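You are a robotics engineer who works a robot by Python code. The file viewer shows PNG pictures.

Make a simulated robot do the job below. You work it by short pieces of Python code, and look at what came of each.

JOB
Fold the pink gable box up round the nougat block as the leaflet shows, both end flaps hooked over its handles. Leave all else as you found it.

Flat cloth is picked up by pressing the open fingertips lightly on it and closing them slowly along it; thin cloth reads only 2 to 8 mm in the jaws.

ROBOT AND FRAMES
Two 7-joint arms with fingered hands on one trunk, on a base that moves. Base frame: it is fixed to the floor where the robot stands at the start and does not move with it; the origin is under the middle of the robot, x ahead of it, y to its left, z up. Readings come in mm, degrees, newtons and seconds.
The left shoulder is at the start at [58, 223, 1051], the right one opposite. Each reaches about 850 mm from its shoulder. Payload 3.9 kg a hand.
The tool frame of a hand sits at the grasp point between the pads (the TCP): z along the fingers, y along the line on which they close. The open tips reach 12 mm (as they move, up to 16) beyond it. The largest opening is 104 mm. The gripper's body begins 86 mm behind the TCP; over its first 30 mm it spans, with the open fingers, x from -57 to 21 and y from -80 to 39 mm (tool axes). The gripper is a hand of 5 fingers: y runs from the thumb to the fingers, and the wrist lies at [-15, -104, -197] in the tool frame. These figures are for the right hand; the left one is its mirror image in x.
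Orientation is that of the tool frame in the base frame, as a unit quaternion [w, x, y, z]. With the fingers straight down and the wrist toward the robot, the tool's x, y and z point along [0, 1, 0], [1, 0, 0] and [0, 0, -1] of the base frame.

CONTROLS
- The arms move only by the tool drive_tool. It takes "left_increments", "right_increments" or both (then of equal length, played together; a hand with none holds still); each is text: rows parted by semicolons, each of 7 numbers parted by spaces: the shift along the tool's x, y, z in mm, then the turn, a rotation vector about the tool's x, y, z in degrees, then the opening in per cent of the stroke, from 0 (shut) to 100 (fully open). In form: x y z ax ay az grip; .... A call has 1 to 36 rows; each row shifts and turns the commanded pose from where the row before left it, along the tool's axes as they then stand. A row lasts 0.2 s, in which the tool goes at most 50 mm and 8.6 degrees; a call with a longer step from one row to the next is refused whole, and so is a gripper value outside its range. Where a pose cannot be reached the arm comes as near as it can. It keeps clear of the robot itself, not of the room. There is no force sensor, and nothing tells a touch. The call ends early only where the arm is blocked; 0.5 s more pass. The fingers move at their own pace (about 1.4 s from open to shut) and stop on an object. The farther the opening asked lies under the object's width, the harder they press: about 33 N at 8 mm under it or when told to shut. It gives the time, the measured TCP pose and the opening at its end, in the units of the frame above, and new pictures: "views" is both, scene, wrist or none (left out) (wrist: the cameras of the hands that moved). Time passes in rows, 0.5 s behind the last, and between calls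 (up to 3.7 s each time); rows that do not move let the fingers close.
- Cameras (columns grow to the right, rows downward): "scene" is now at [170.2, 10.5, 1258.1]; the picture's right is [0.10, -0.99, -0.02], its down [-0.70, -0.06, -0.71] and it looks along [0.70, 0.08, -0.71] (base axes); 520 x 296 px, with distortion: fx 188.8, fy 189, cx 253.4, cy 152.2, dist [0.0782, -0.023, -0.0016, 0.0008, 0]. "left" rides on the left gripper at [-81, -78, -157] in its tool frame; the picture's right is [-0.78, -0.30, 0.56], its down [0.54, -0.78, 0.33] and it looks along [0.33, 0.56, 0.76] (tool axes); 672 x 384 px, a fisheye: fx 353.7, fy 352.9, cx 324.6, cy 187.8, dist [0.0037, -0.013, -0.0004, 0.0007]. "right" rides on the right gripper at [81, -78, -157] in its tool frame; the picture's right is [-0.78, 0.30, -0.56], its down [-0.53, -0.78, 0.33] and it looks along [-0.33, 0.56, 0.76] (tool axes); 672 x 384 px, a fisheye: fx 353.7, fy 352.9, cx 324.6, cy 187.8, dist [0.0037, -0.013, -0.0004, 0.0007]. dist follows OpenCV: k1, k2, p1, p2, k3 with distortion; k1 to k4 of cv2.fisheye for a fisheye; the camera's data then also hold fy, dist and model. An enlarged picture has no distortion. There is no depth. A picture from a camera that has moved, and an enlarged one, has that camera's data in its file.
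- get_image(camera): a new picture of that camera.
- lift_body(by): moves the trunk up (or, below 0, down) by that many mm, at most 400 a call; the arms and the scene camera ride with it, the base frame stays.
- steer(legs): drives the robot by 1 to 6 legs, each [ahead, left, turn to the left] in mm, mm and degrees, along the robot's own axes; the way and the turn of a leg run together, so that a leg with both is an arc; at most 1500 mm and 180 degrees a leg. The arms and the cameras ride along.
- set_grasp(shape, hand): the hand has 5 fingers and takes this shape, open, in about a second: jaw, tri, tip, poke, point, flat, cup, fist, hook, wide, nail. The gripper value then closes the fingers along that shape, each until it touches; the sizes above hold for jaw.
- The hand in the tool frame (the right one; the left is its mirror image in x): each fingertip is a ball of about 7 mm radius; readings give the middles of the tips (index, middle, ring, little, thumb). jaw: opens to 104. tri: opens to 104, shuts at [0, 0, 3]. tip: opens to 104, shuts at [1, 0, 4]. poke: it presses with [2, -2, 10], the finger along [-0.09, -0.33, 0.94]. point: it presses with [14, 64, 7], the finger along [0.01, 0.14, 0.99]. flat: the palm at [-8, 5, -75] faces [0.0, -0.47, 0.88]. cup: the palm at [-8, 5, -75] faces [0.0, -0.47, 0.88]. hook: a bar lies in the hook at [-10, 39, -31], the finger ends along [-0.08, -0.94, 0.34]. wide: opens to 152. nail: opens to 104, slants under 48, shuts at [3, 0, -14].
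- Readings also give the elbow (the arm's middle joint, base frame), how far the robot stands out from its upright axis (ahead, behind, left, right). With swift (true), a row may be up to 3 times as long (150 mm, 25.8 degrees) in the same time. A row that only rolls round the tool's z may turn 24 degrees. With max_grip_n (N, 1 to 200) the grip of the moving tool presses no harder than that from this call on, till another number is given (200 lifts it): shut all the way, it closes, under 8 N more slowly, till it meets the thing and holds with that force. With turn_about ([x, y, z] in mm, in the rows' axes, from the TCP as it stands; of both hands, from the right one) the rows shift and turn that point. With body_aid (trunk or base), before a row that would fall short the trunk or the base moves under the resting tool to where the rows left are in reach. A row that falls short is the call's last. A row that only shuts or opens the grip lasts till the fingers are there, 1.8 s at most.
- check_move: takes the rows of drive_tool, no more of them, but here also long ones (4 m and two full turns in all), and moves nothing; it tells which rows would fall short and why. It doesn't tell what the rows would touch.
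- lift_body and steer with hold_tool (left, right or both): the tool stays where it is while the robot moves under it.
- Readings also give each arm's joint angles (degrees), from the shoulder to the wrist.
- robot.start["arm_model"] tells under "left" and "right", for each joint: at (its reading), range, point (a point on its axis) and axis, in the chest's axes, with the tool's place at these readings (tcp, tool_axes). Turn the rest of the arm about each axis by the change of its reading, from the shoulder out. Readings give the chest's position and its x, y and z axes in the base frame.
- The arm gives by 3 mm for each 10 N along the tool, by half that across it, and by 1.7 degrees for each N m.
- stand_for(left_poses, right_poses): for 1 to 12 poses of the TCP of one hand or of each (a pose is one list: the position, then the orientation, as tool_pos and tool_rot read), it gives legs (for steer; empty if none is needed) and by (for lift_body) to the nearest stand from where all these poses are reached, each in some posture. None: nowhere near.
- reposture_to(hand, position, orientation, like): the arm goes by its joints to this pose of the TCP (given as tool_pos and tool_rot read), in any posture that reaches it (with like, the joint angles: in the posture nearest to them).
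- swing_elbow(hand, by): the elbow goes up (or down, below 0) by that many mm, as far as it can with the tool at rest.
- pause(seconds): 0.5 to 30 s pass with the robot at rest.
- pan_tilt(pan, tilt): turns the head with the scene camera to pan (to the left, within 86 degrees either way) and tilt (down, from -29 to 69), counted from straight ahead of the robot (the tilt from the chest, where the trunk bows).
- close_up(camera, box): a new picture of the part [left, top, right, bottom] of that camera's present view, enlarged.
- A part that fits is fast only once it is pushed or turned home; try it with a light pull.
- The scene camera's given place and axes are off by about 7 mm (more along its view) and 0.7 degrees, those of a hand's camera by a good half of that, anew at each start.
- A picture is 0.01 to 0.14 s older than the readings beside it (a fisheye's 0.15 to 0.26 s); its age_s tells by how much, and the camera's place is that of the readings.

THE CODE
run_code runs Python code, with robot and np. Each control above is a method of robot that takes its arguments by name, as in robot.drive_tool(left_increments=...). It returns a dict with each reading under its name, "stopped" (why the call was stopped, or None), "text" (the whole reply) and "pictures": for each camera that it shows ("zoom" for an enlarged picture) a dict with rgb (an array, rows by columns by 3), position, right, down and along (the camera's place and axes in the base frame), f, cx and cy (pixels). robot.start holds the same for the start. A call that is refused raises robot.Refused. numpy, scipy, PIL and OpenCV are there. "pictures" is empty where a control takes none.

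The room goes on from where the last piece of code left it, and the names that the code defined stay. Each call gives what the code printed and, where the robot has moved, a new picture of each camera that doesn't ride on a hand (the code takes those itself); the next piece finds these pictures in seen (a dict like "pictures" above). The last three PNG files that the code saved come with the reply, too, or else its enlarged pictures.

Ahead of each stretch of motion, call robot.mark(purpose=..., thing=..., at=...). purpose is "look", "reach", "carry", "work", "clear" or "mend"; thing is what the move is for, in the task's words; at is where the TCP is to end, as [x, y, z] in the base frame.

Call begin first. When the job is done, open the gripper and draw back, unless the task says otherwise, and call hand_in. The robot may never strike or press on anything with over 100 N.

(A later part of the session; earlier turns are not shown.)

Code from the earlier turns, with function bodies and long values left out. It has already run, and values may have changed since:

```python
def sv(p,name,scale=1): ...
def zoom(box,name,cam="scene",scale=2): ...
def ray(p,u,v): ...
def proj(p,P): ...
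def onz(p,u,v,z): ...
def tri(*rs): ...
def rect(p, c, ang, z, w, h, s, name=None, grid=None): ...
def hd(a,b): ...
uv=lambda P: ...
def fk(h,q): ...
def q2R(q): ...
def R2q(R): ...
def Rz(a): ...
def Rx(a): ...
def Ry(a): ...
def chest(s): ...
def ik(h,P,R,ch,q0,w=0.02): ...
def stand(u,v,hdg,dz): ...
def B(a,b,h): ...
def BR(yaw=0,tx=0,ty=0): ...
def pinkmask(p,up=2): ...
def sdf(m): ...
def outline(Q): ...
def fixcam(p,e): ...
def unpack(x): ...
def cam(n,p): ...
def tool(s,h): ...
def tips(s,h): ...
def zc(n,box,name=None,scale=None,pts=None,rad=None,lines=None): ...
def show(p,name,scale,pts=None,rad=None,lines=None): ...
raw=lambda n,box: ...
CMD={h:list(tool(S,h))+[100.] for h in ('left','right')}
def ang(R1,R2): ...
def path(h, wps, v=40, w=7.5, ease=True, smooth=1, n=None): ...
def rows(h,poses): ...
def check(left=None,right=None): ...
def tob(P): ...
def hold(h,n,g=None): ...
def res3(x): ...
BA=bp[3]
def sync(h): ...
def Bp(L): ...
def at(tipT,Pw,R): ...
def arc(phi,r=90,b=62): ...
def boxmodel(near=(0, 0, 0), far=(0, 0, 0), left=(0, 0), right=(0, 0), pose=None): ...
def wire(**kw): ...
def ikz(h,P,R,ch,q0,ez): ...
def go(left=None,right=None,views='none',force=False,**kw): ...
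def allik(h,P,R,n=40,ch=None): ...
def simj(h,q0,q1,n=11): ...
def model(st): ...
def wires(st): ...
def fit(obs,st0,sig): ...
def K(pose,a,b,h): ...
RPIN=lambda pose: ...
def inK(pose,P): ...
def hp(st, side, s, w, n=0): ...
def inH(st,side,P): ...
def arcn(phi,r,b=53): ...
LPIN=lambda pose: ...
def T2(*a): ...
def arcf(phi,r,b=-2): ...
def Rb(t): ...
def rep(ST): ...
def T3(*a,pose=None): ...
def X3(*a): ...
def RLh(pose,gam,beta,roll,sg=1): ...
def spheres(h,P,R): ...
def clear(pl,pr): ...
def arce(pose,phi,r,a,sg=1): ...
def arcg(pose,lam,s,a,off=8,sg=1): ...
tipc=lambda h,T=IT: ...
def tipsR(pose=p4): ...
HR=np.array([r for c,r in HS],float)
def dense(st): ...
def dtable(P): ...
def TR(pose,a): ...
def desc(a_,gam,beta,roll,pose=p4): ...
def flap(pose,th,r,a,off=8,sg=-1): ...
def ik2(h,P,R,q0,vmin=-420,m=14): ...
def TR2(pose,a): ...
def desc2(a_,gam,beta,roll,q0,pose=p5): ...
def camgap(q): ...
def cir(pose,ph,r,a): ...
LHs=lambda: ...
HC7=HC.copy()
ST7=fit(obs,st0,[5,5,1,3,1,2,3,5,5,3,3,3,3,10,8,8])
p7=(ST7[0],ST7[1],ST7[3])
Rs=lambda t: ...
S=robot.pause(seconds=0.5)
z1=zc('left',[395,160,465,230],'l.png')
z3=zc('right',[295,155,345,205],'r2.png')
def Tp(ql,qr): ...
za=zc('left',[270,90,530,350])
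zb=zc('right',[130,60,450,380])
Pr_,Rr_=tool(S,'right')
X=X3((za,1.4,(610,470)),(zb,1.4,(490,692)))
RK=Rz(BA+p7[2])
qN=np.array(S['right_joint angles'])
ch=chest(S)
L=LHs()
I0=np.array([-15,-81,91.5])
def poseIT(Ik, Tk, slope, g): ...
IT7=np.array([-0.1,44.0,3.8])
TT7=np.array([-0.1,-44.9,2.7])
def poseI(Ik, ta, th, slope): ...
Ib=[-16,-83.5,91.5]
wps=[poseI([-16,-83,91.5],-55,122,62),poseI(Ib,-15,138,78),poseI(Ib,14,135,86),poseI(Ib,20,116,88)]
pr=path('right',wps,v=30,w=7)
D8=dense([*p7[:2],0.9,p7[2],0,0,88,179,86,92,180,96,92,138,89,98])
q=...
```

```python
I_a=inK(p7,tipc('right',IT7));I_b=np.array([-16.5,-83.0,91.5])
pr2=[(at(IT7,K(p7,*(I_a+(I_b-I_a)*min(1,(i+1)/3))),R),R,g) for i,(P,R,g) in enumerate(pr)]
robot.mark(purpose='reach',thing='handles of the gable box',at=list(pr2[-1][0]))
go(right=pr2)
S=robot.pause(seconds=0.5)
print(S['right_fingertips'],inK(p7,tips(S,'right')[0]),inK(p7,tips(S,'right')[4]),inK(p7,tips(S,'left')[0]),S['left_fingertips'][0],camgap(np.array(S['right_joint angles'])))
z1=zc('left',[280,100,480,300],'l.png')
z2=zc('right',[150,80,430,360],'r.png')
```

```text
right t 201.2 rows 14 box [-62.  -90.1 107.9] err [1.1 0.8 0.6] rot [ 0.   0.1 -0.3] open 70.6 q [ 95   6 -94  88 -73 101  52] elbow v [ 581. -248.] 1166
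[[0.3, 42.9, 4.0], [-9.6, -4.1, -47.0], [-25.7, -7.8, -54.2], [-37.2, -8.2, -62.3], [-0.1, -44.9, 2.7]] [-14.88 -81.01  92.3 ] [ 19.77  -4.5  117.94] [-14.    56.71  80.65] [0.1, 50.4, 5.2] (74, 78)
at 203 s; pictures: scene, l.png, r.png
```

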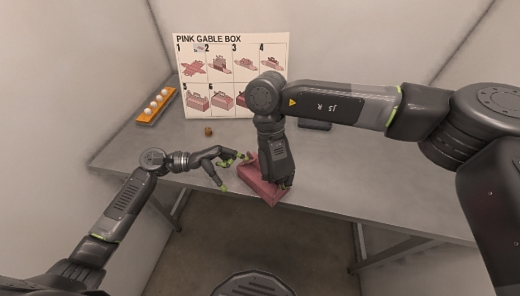

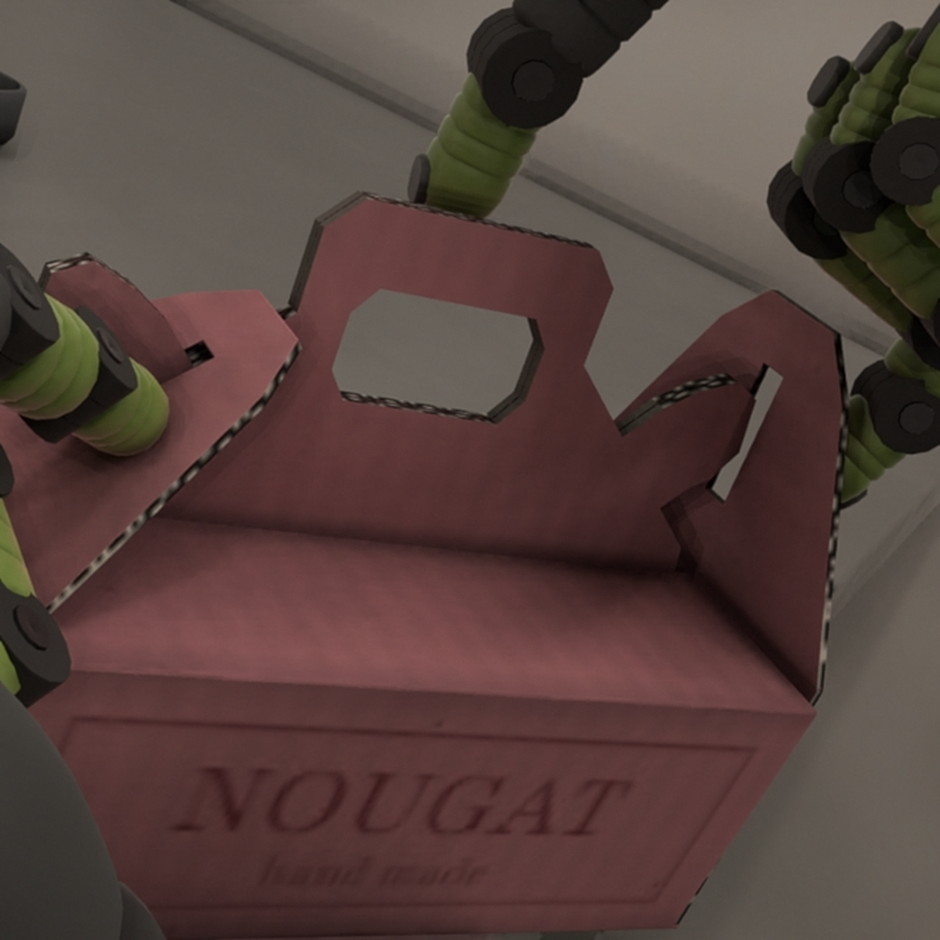

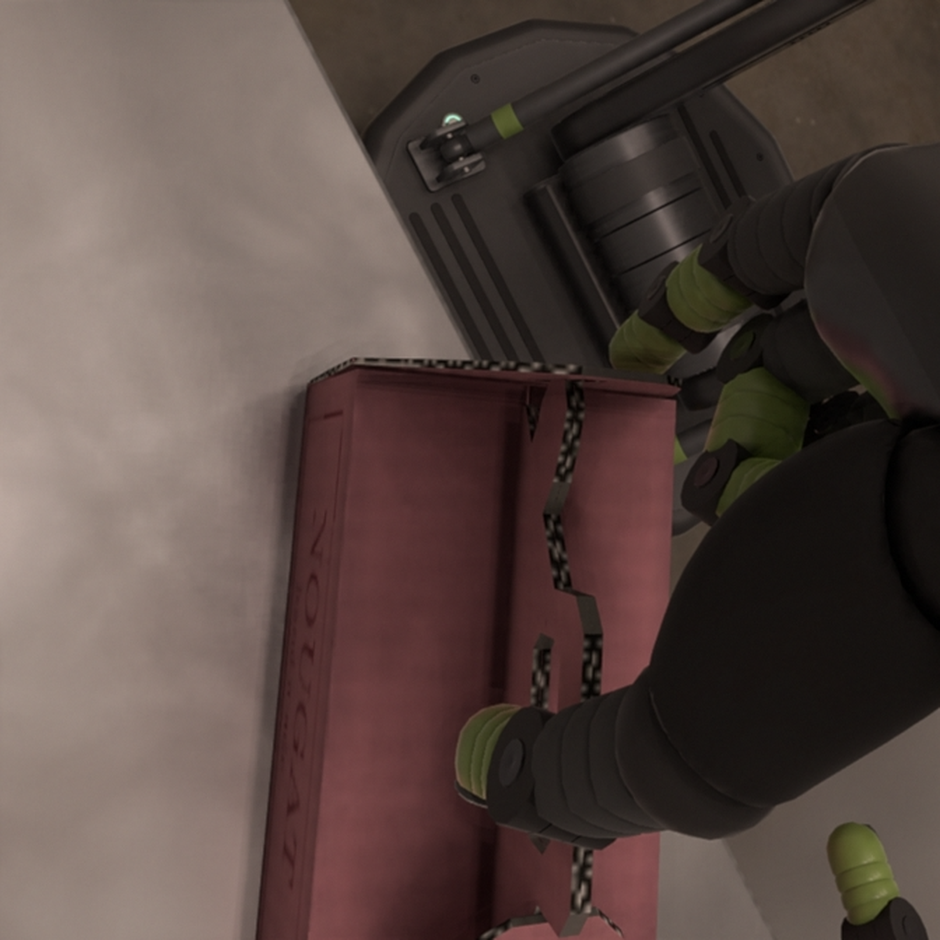

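```python
print('top far R',T3((z1,1.4,(588,242)),(z2,1.4,(582,634)),pose=p7),'top near R',T3((z1,1.4,(597,249)),(z2,1.4,(603,636)),pose=p7))
print('ear near65',T3((z1,1.4,(734,384)),(z2,1.4,(584,419)),pose=p7),'ear far65',T3((z1,1.4,(724,374)),(z2,1.4,(567,419)),pose=p7))
print('g2',T3((z1,1.4,(773,291)),(z2,1.4,(581,372)),pose=p7))
tp=tips(S,'right')
for p_,nm,bx in ((z1,'l.png',None),(z2,'r.png',None)): show(p_,nm,1.4,[tp[0],tp[4]],8)
z3=zc('right',[280,150,370,240],'r2.png')
```

```text
top far R (array([  9.3, -23.2, 115.5]), 1.7) top near R (array([  5.4, -22.7, 115.8]), 1.5)
ear near65 (array([  2.9, -63.1,  96.8]), 2.2) ear far65 (array([  6.5, -63. ,  97. ]), 2.4)
g2 (array([ 11.6, -69.9, 113.5]), 1.9)
at 205 s; pictures: l.png, r.png, r2.png
```

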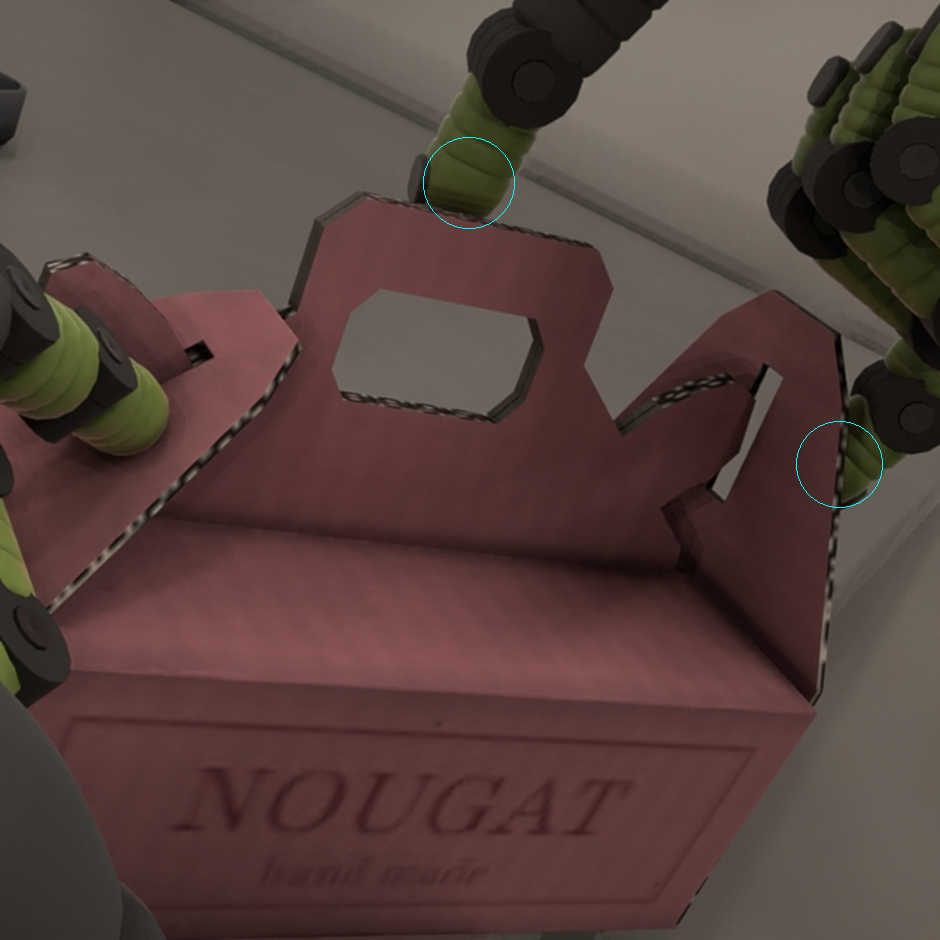

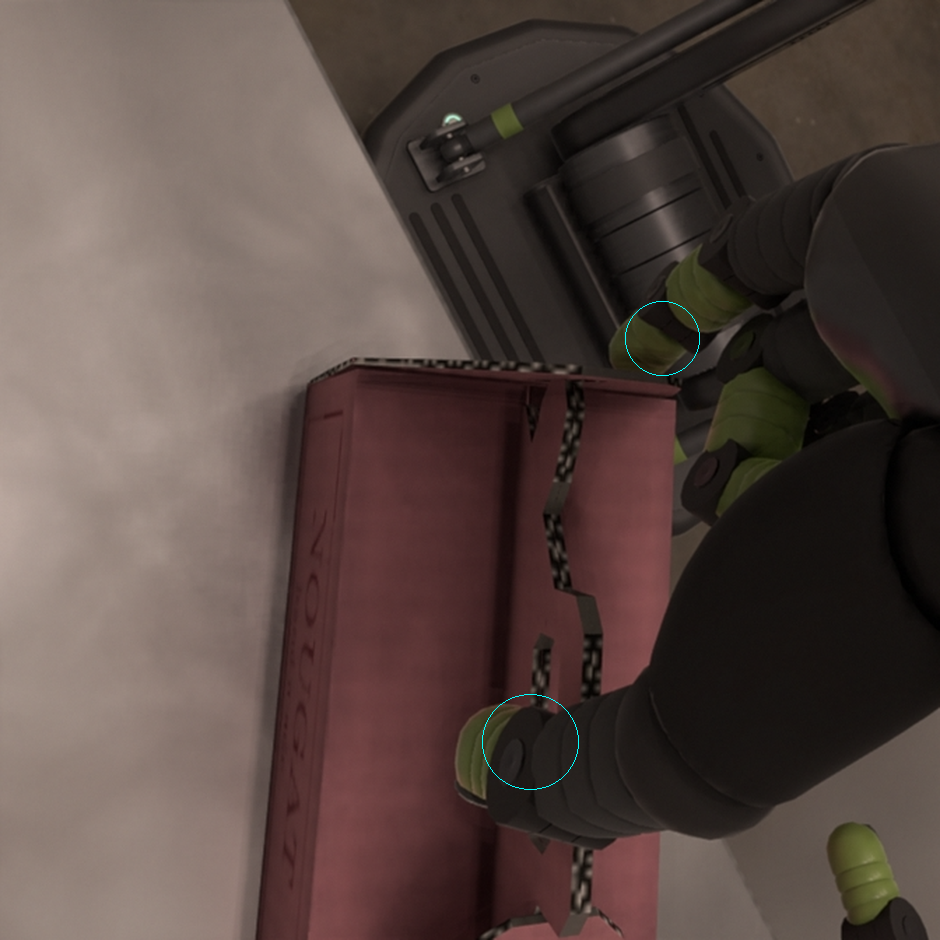

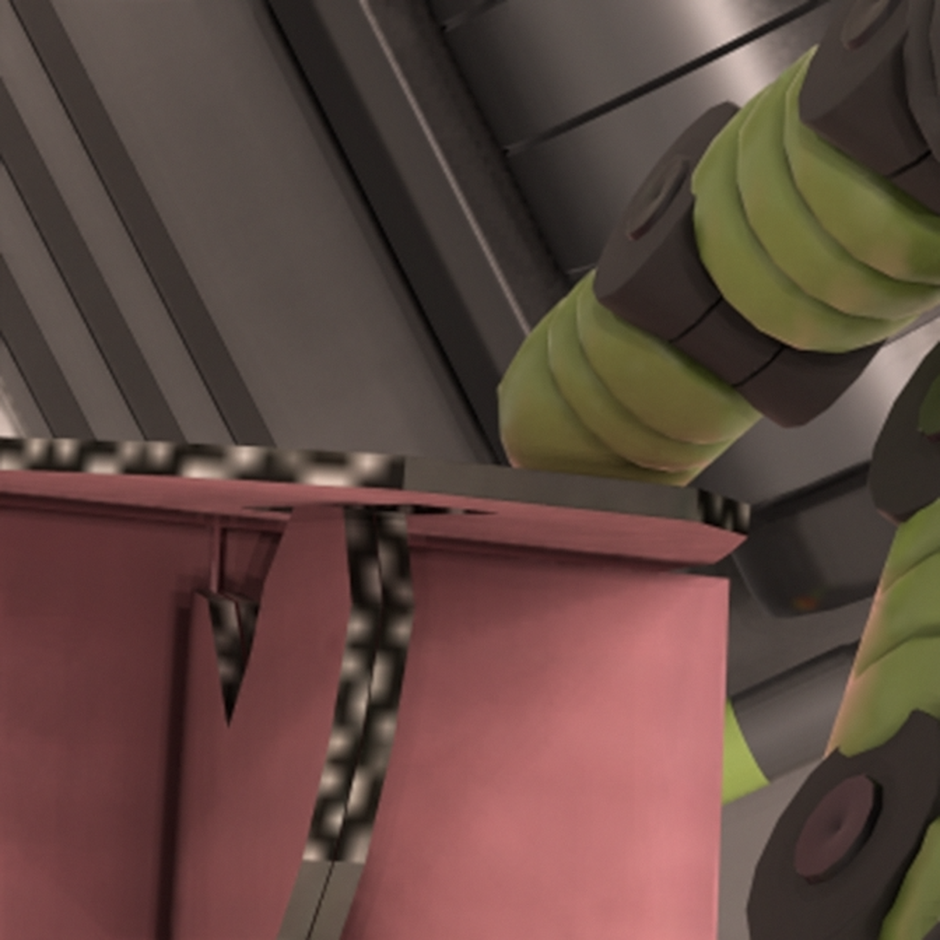

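```python
T_a=inK(p7,tipc('right',TT7));I_a=inK(p7,tipc('right',IT7));print(T_a,I_a,inK(p7,tipc('right',TT7))-inK(p7,tips(S,'right')[4]))
I_c=I_a+[0,3.0,0]
seq=[poseI(I_a+[0,2,0],T_a[0]-3,T_a[2]-3.5,88),poseI(I_c,T_a[0]-6,T_a[2]-4,88),poseI(I_c,T_a[0]-8.5,T_a[2]-4,88),poseI(I_c,T_a[0]-10.5,T_a[2]-4,88)]
print([round(ang(CMD['right'][1],s[1]),1) for s in seq])
robot.mark(purpose='work',thing='handles of the gable box',at=list(seq[-1][0]))
go(right=seq)
S=robot.pause(seconds=0.5)
print(S['right_fingertips'],inK(p7,tips(S,'right')[0]),inK(p7,tips(S,'right')[4]),inK(p7,tips(S,'left')[0]),S['left_fingertips'][0])
z1=zc('left',[280,100,480,300],'l.png')
z3=zc('right',[280,150,370,240],'r2.png')
z4=zc('left',[395,160,465,230],'l2.png')
```

```text
[ 19.34  -5.75 117.06] [-16.5 -83.   91.5] [-0.44 -1.25 -0.88]
[np.float64(3.0), np.float64(5.1), np.float64(6.7), np.float64(8.1)]
right t 206.2 rows 4 box [-60.8 -85.8 105.2] err [ 4.1 -2.2 -0.7] rot [ 0.3  0.3 -0.1] open 76.2 q [ 97   4 -98  86 -72 101  44] elbow v [ 581. -232.] 1176
[[1.1, 27.4, 3.7], [-9.4, -4.2, -50.0], [-24.7, -7.2, -59.2], [-36.0, -7.9, -64.8], [2.0, -26.0, 3.0]] [ -6.21 -65.07  94.55] [  9.72 -16.02 108.44] [-15.42  58.28  81.58] [-1.5, 48.8, 4.7]
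at 208 s; pictures: scene, l.png, r2.png, l2.png
```

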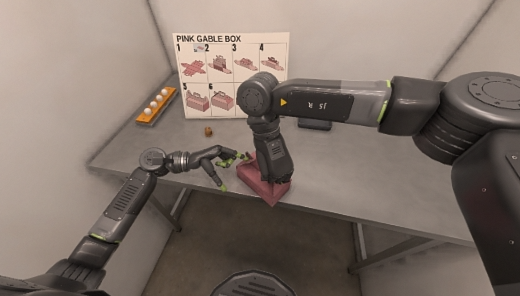

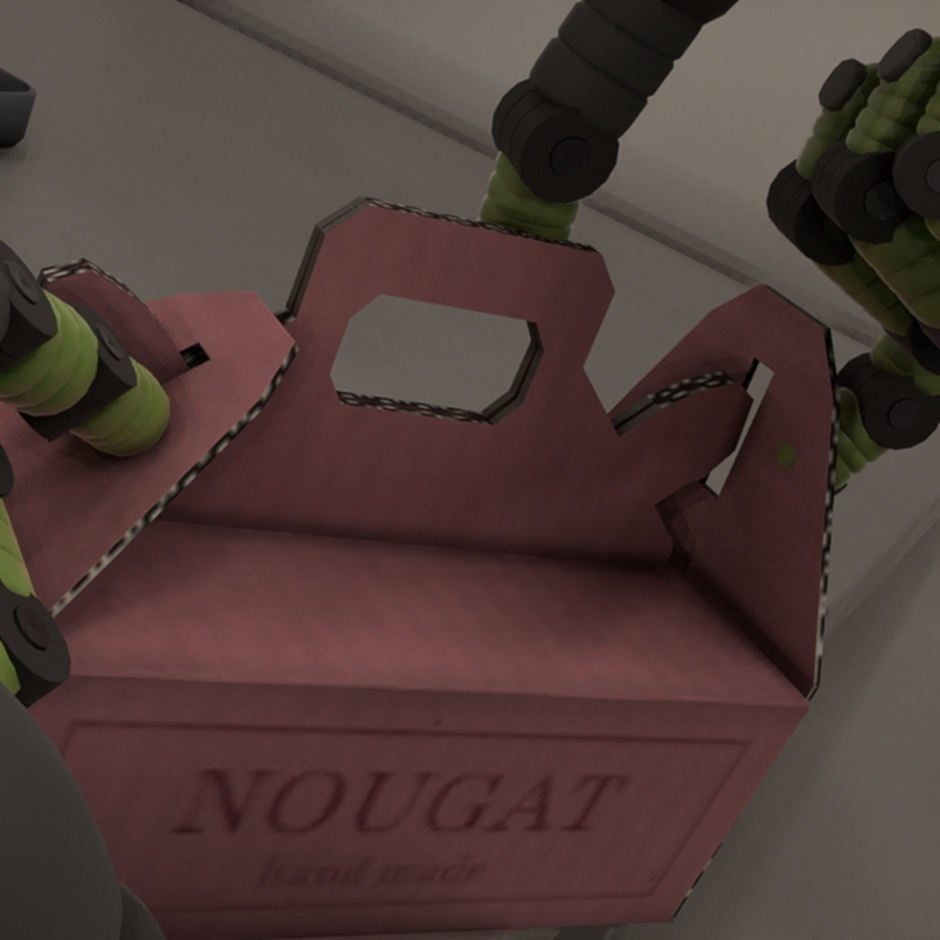

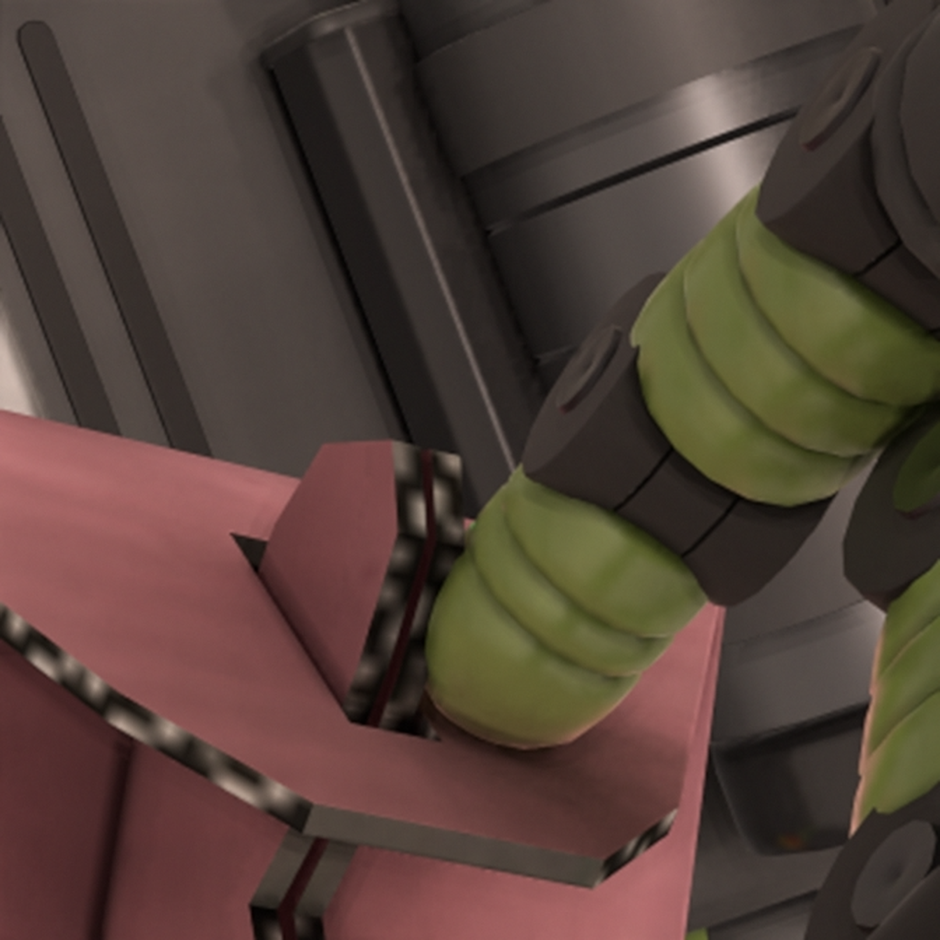

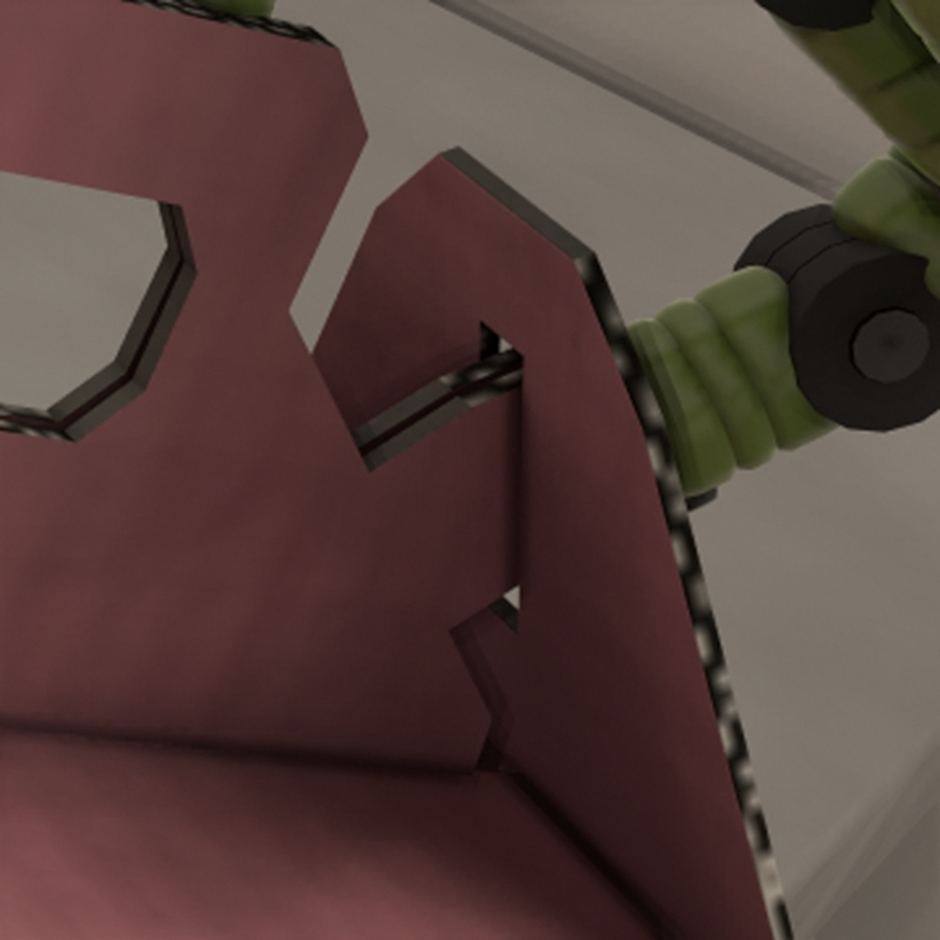

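```python
S=robot.pause(seconds=0.5)
print(S['right_opening'],S['right_fingertips'],inK(p7,tips(S,'right')[0]),inK(p7,tips(S,'right')[4]),inK(p7,tips(S,'left')[0]),S['left_fingertips'][0],S['right_joint angles'])
z1=zc('left',[260,90,500,330],'l.png')
z2=zc('right',[150,80,430,360],'r.png')
```

```text
37.4 [[0.0, 26.6, 4.3], [-8.9, -4.9, -48.6], [-25.8, -7.2, -57.3], [-35.9, -8.2, -63.0], [2.0, -26.0, 3.0]] [ -7.68 -62.24  95.31] [  8.94 -14.38 109.65] [-9.31 59.34 81.26] [0.2, 53.9, 3.9] [97.1, 3.7, -97.5, 86.1, -71.5, 101.1, 43.6]
at 211 s; pictures: scene, l.png, r.png
```

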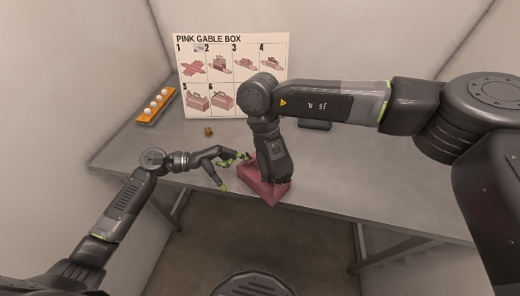

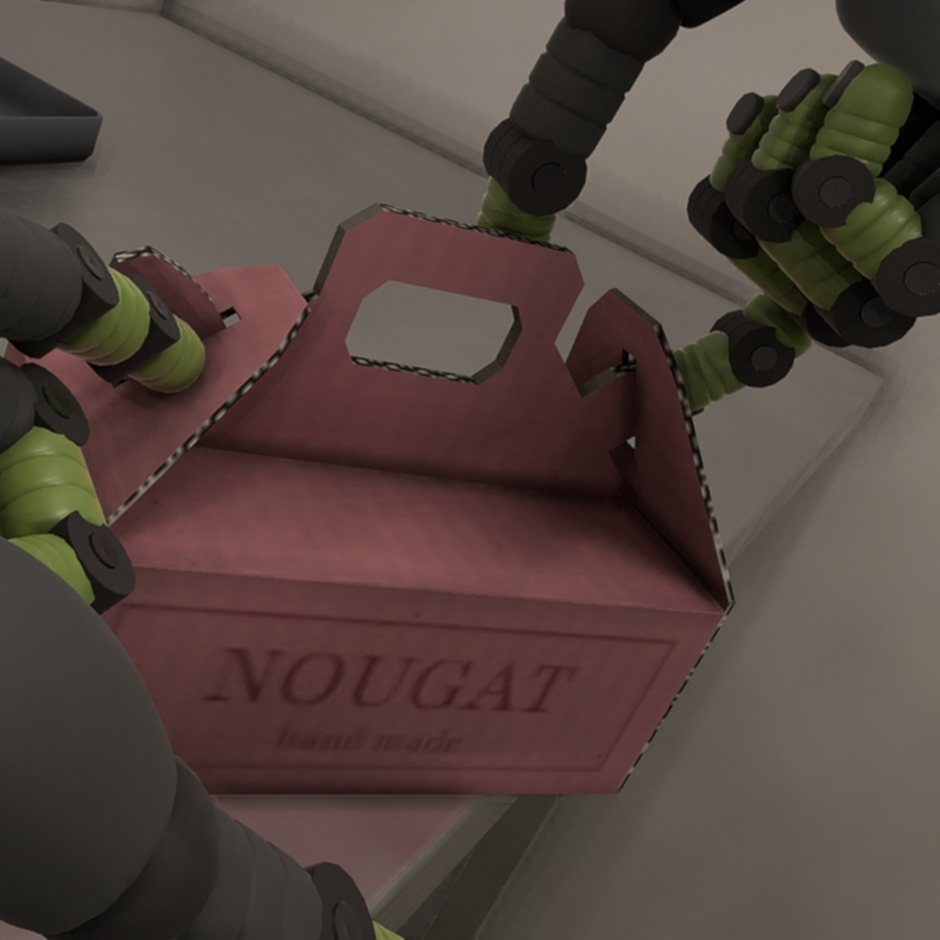

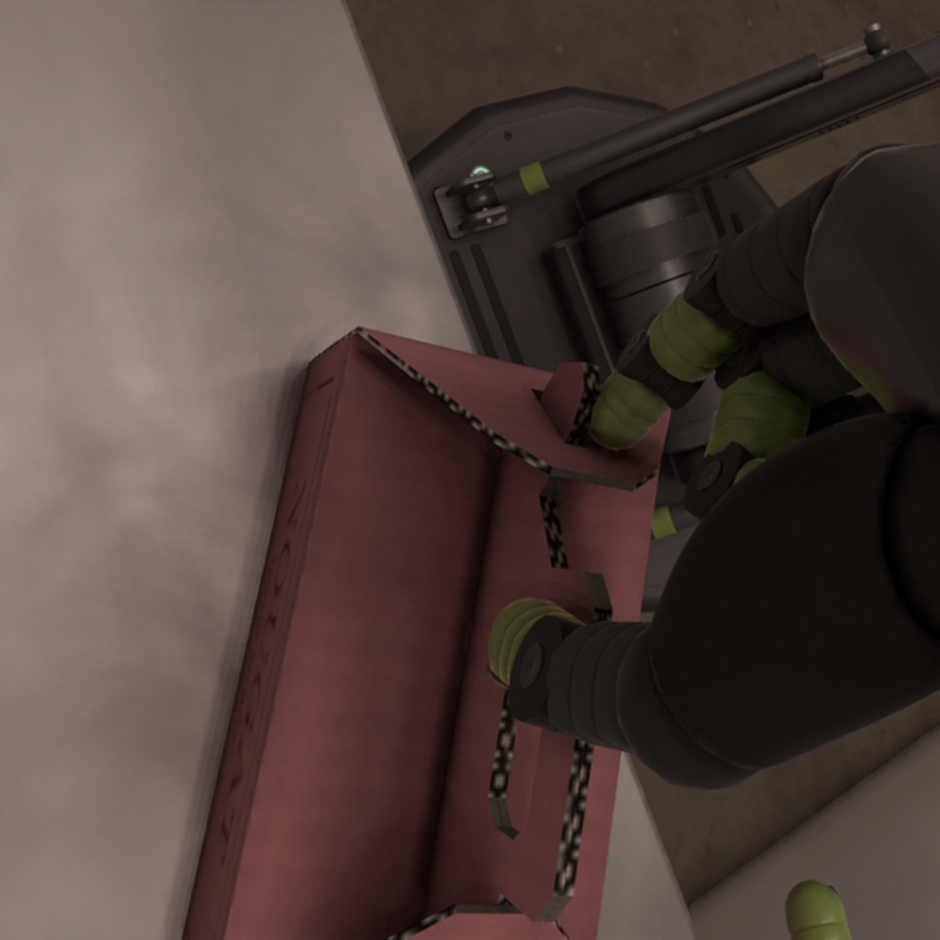

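```python
robot.mark(purpose='work',thing='right end flap of the gable box',at=list(CMD['right'][0]))
go(right=hold('right',1,44),max_grip_n=3)
S=robot.pause(seconds=0.5)
print(S['right_opening'],S['right_fingertips'],inK(p7,tips(S,'right')[0]),inK(p7,tips(S,'right')[4]),inK(p7,tips(S,'left')[0]),S['left_fingertips'][0],S['right_joint angles'])
z1=zc('left',[260,90,500,330],'l.png')
z2=zc('right',[150,80,430,360],'r.png')
```

```text
right t 213.6 rows 1 box [-62.4 -83.4 106.6] err [2.4 0.3 0.7] rot [ 0.2  0.2 -0.3] open 41.9 q [ 97   4 -97  86 -72 101  44] elbow v [ 582. -231.] 1179
39.8 [[-0.7, 27.1, 4.4], [-9.1, -3.8, -50.0], [-25.0, -6.4, -58.1], [-35.5, -7.7, -64.0], [0.7, -28.2, 2.9]] [-10.17 -62.62  95.71] [  6.48 -12.05 110.8 ] [-13.34  57.84  80.33] [-0.3, 49.8, 4.3] [97.1, 3.5, -97.4, 86.0, -71.5, 101.2, 43.6]
at 215 s; pictures: scene, l.png, r.png
```

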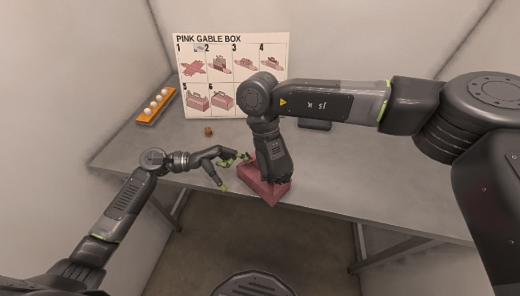

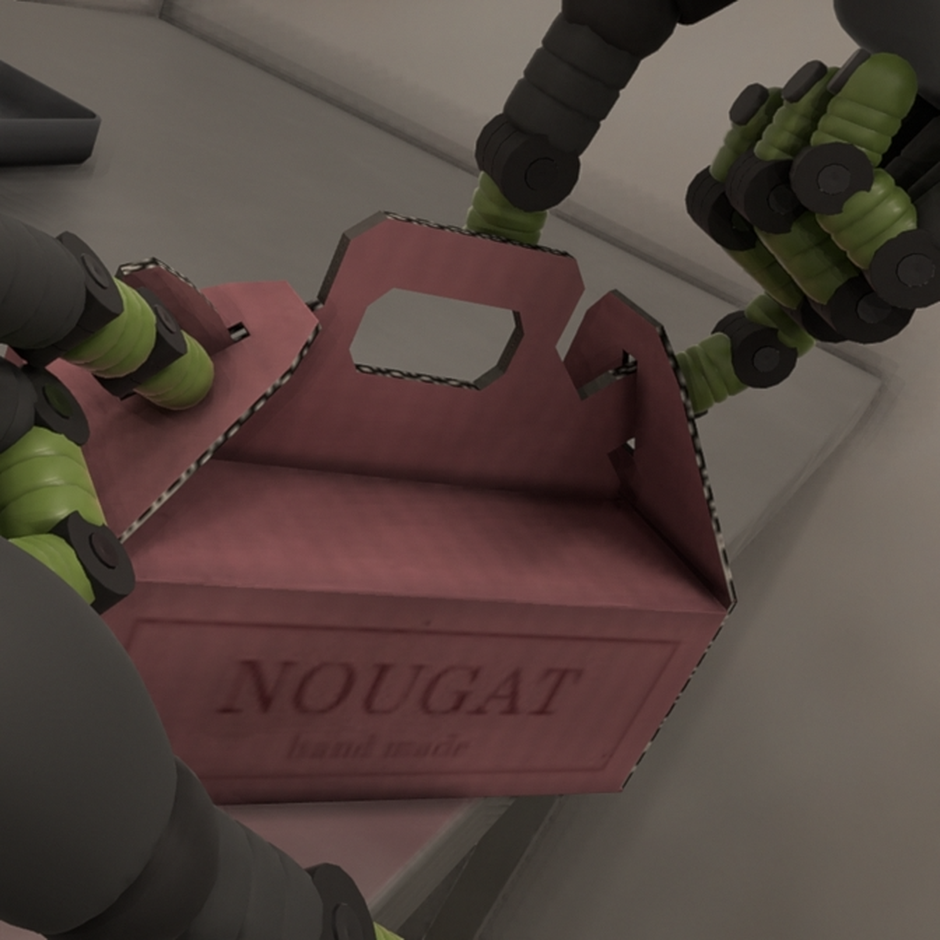

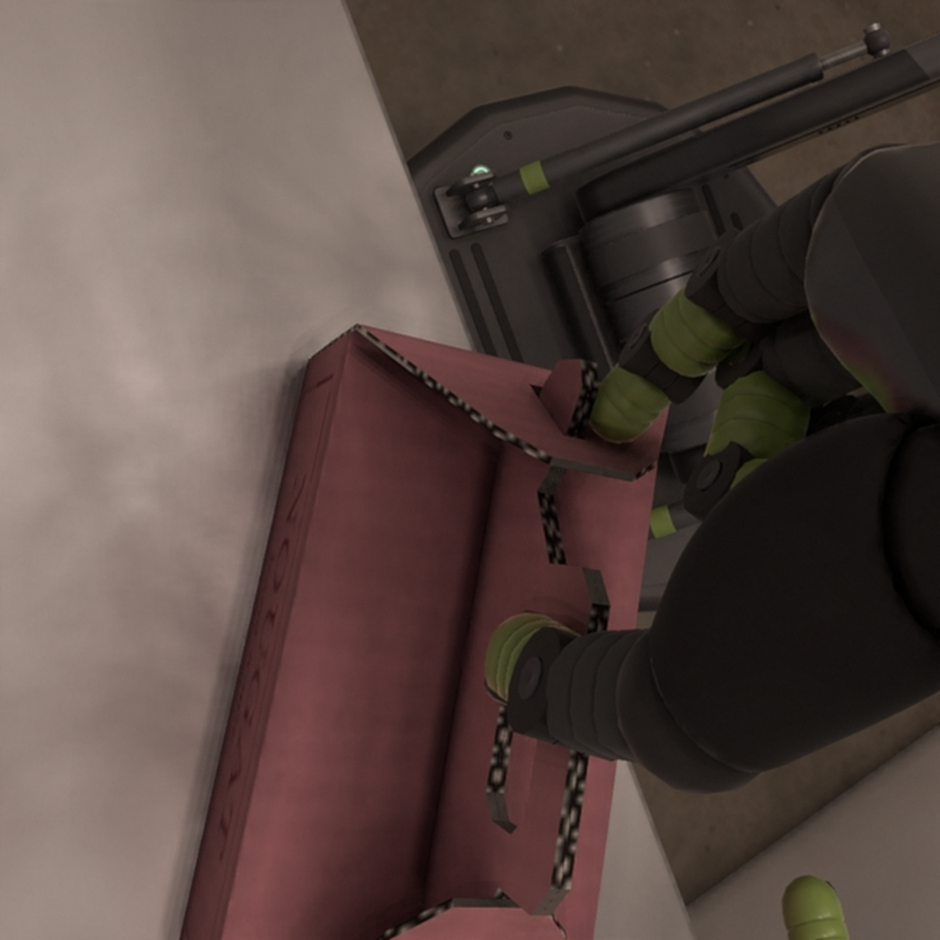

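```python
obs=[(z2,1.4,[('right1',0,(357,326)),('right1',2,(637,474)),('right1',1,(551,464)),('far0',2,(356,332)),('far0',3,(308,362)),('far2',13,(556,884)),('far2',14,(591,604)),('far2',20,(582,384)),('far2',21,(583,361)),('far2',17,(539,493))]),
     (z1,1.4,[('near0',2,(730,609)),('near0',3,(622,792)),('near2',12,(353,238)),('near2',13,(389,216)),('near2',14,(574,259)),('near2',17,(583,398)),('near2',25,(609,452)),('left1',2,(288,281)),('left1',3,(318,323)),('right1',2,(613,291)),('right1',3,(659,328)),('right1',5,(734,601))])]
obs[0][2][1]=('right1',3,(637,474));obs[0][2][2]=('right1',2,(551,464))
st0=ST7.copy();st0[2]=0;st0[4:12]=[0,0,90,180,90,90,180,90];st0[12:16]=[90,140,91,120]
ST8=fit(obs,st0,[5,5,1,3,1,1,3,5,5,3,3,3,3,10,3,10])
for p_,nm in ((z1,'l.png'),(z2,'r.png')): show(p_,nm,1.4,None,None,wires(ST8))
p8=(ST8[0],ST8[1],ST8[3]);print(inK(p8,tips(S,'right')[0]),inK(p8,tips(S,'right')[4]),inK(p8,tips(S,'left')[0]))
```

```text
pose [-42.1 -49.2   0.6 -26.2   0.4  -0.3] near [ 89.3 178.2  88.4] far [ 90.4 183.1  89.6] left [ 91.8 137. ] right [ 91.4 118.7] maxres 1.1
[-12.3  -63.17  95.71] [  6.82 -13.48 110.8 ] [-9.52 57.3  80.33]
at 215 s; pictures: l.png, r.png
```

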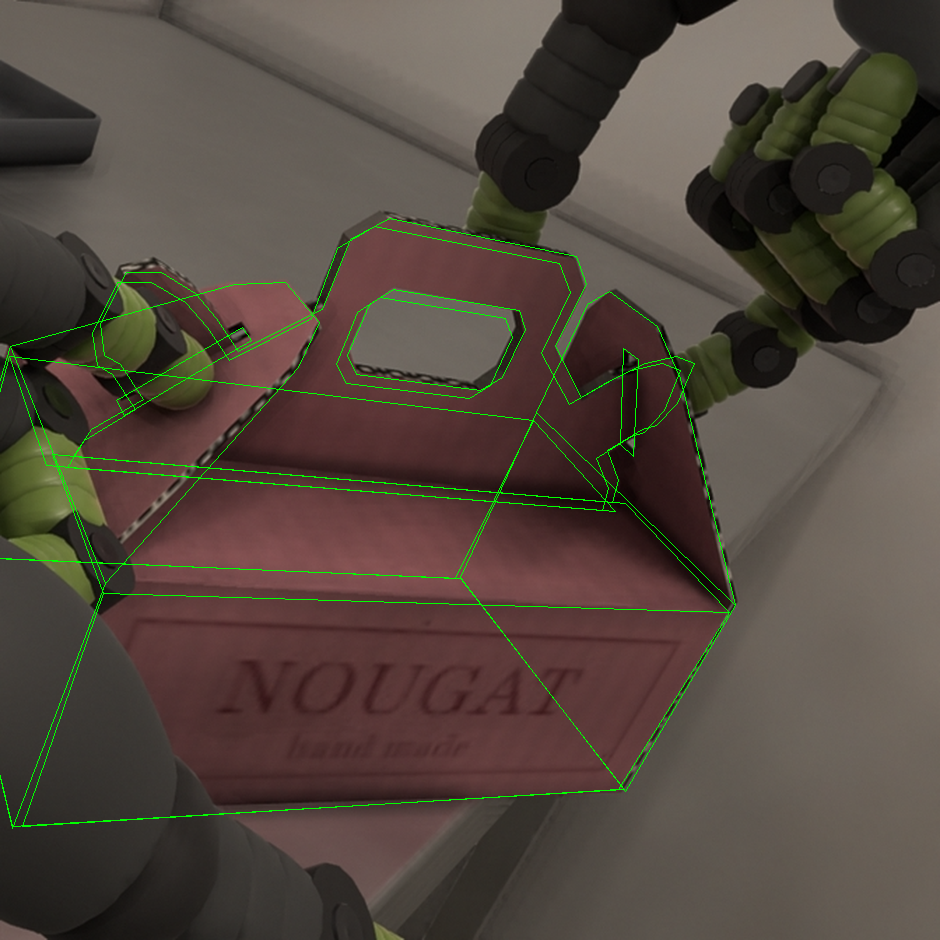

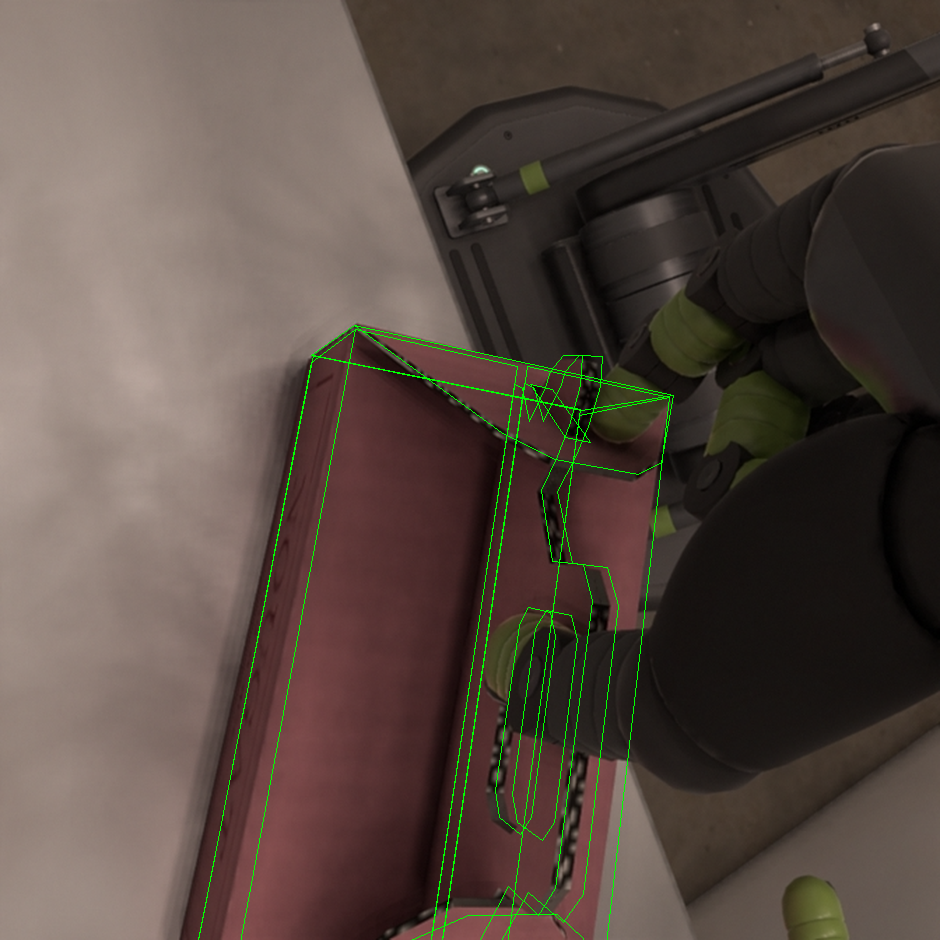

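```python
IT4=np.array([0,29.0,4.2]);TT4=np.array([0,-30,2.9])
Rc=CMD['right'][1];Pm,Rm=tool(S,'right');off=CMD['right'][0]-Pm
print(off@Rz(BA+p8[2]),inK(p8,tipc('right',IT4)))
o2=off*0.7
seq=[]
for (a_,b_,h_),yw in (((-12.5,-63.5,95.5),-5),((-12.5,-62,95),-11),((-12.5,-58.5,93.3),-15),((-12.5,-55,91),-17),((-12.5,-52,88.8),-17),((-12.5,-50.3,87.3),-17)):
    R=Rz(yw)@Rc;P=at(IT4,K(p8,a_,b_,h_)+o2,R);seq.append((P,R,44));print(inK(p8,P+R@TT4).round(1),clear(CMD['left'],(P,R))[0])
robot.mark(purpose='work',thing='right end flap of the gable box',at=list(seq[-1][0]))
go(right=seq)
S=robot.pause(seconds=0.5)
print(S['right_opening'],S['right_fingertips'],inK(p8,tips(S,'right')[0]),inK(p8,tips(S,'right')[4]),inK(p8,tips(S,'left')[0]),S['left_fingertips'][0],S['right_joint angles'])
z1=zc('left',[260,90,500,330],'l.png')
z2=zc('right',[150,80,430,360],'r.png')
```

```text
[-1.93 -1.31 -0.8 ] [-14.39 -66.48  94.75]
[ 10.1 -12.8 110.5] 134
[ 15.4 -14.1 110. ] 136
[ 18.7 -12.7 108.3] 136
[ 20.3 -10.4 106. ] 134
[ 20.3  -7.4 103.8] 130
[ 20.3  -5.7 102.3] 128
right t 216.8 rows 6 box [-52.1 -78.5  98.8] err [ 0.9 -1.8  0.9] rot [-0.1  0.1 -0.3] open 47.2 q [ 96   3 -97  80 -69  98  55] elbow v [ 582. -225.] 1169
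46.6 [[-0.1, 31.3, 4.3], [-9.2, -3.5, -47.2], [-24.7, -8.2, -55.8], [-36.4, -8.2, -62.1], [0.1, -31.3, 3.6]] [-14.02 -54.28  87.01] [ 22.18  -5.65 102.63] [-8.36 57.83 82.61] [-0.8, 51.2, 3.6] [95.6, 3.1, -97.2, 80.3, -68.5, 98.7, 55.2]
at 218 s; pictures: scene, l.png, r.png
```

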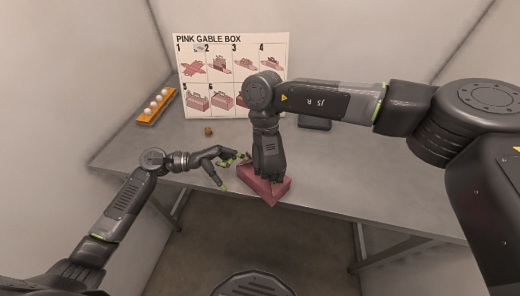

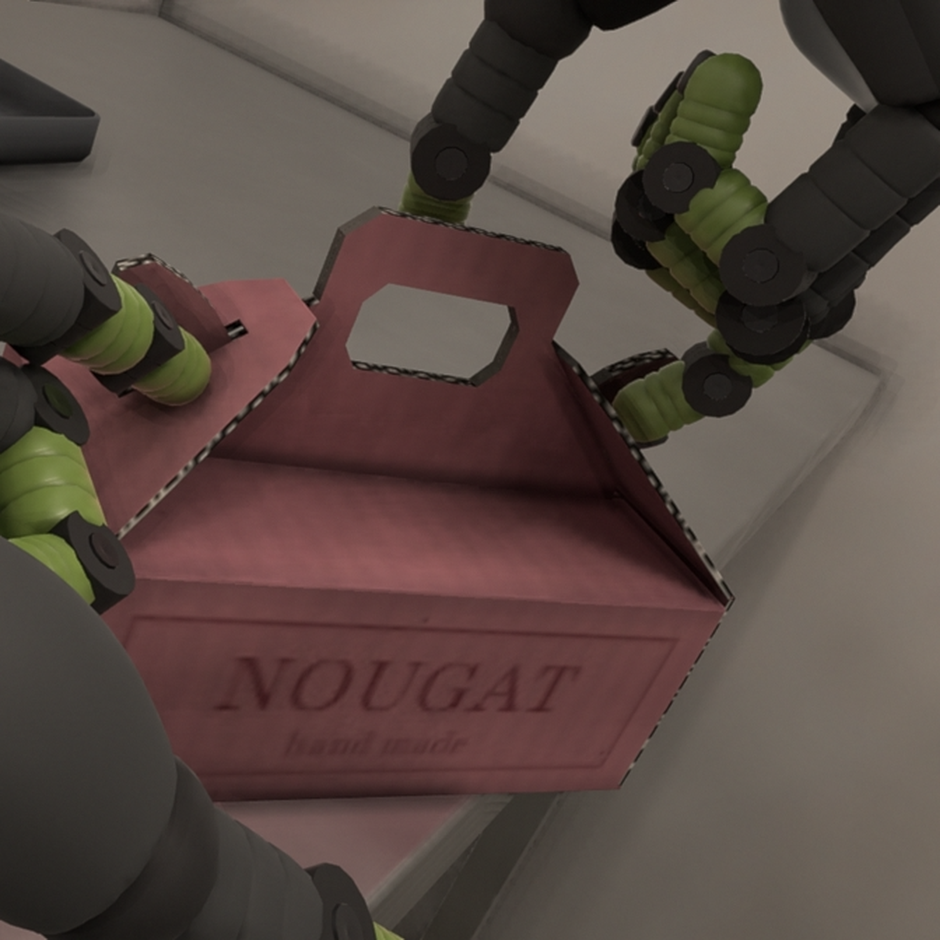

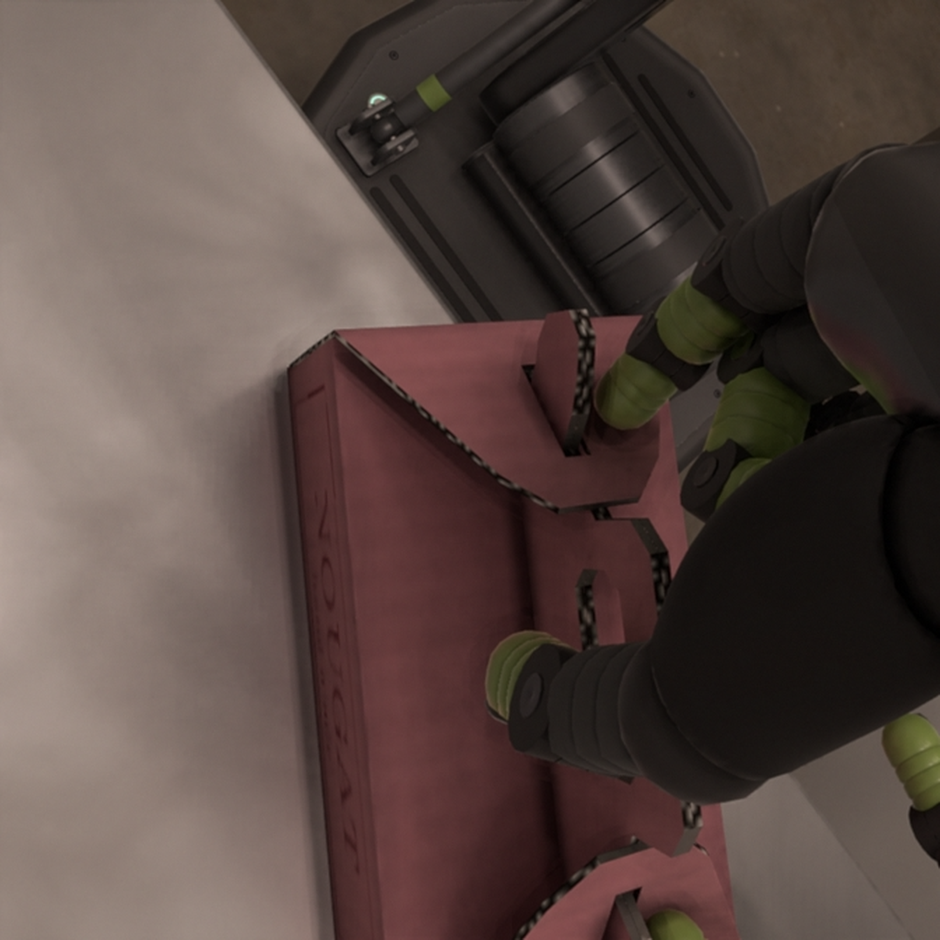

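```python
obs=[(z2,1.4,[('right1',0,(335,333)),('right1',3,(640,501)),('right1',2,(557,510)),('far0',2,(337,339)),('far0',3,(288,368)),('far2',14,(652,556)),('far2',21,(573,311)),('left1',2,(640,840)),('left1',1,(600,860))]),
     (z1,1.4,[('near0',2,(728,607)),('near0',3,(620,788)),('near2',12,(347,234)),('near2',13,(384,211)),('near2',14,(569,255)),('left1',2,(286,280)),('left1',3,(316,322)),('right1',5,(733,599)),('right1',3,(577,366))])]
st0=ST8.copy();st0[12:16]=[91,138,91,138]
ST9=fit(obs,st0,[5,5,1,3,1,1,3,5,5,3,3,3,3,10,3,10])
for p_,nm in ((z1,'l.png'),(z2,'r.png')): show(p_,nm,1.4,None,None,wires(ST9))
p9=(ST9[0],ST9[1],ST9[3])
for c in ((-41,-77),(-41,77),(41,-77),(0,0)):
    q=tob(K(p9,*c,0));print(c,q.round(),'inside edge by',round(q[0]+99.3+0.084*q[1]))
z3=zc('right',[280,160,370,250],'r2.png')
```

```text
pose [-45.  -49.2  -0.  -25.3   0.3  -0.7] near [ 89.3 177.9  89.7] far [ 90.3 183.5  88. ] left [ 94.  136.4] right [ 91.  140.3] maxres 6.0
(-41, -77) [-115. -101.    0.] inside edge by -24
(-41, 77) [-49.  38.   0.] inside edge by 53
(41, -77) [ -41. -136.    0.] inside edge by 47
(0, 0) [-45. -49.   0.] inside edge by 50
at 220 s; pictures: l.png, r.png, r2.png
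```

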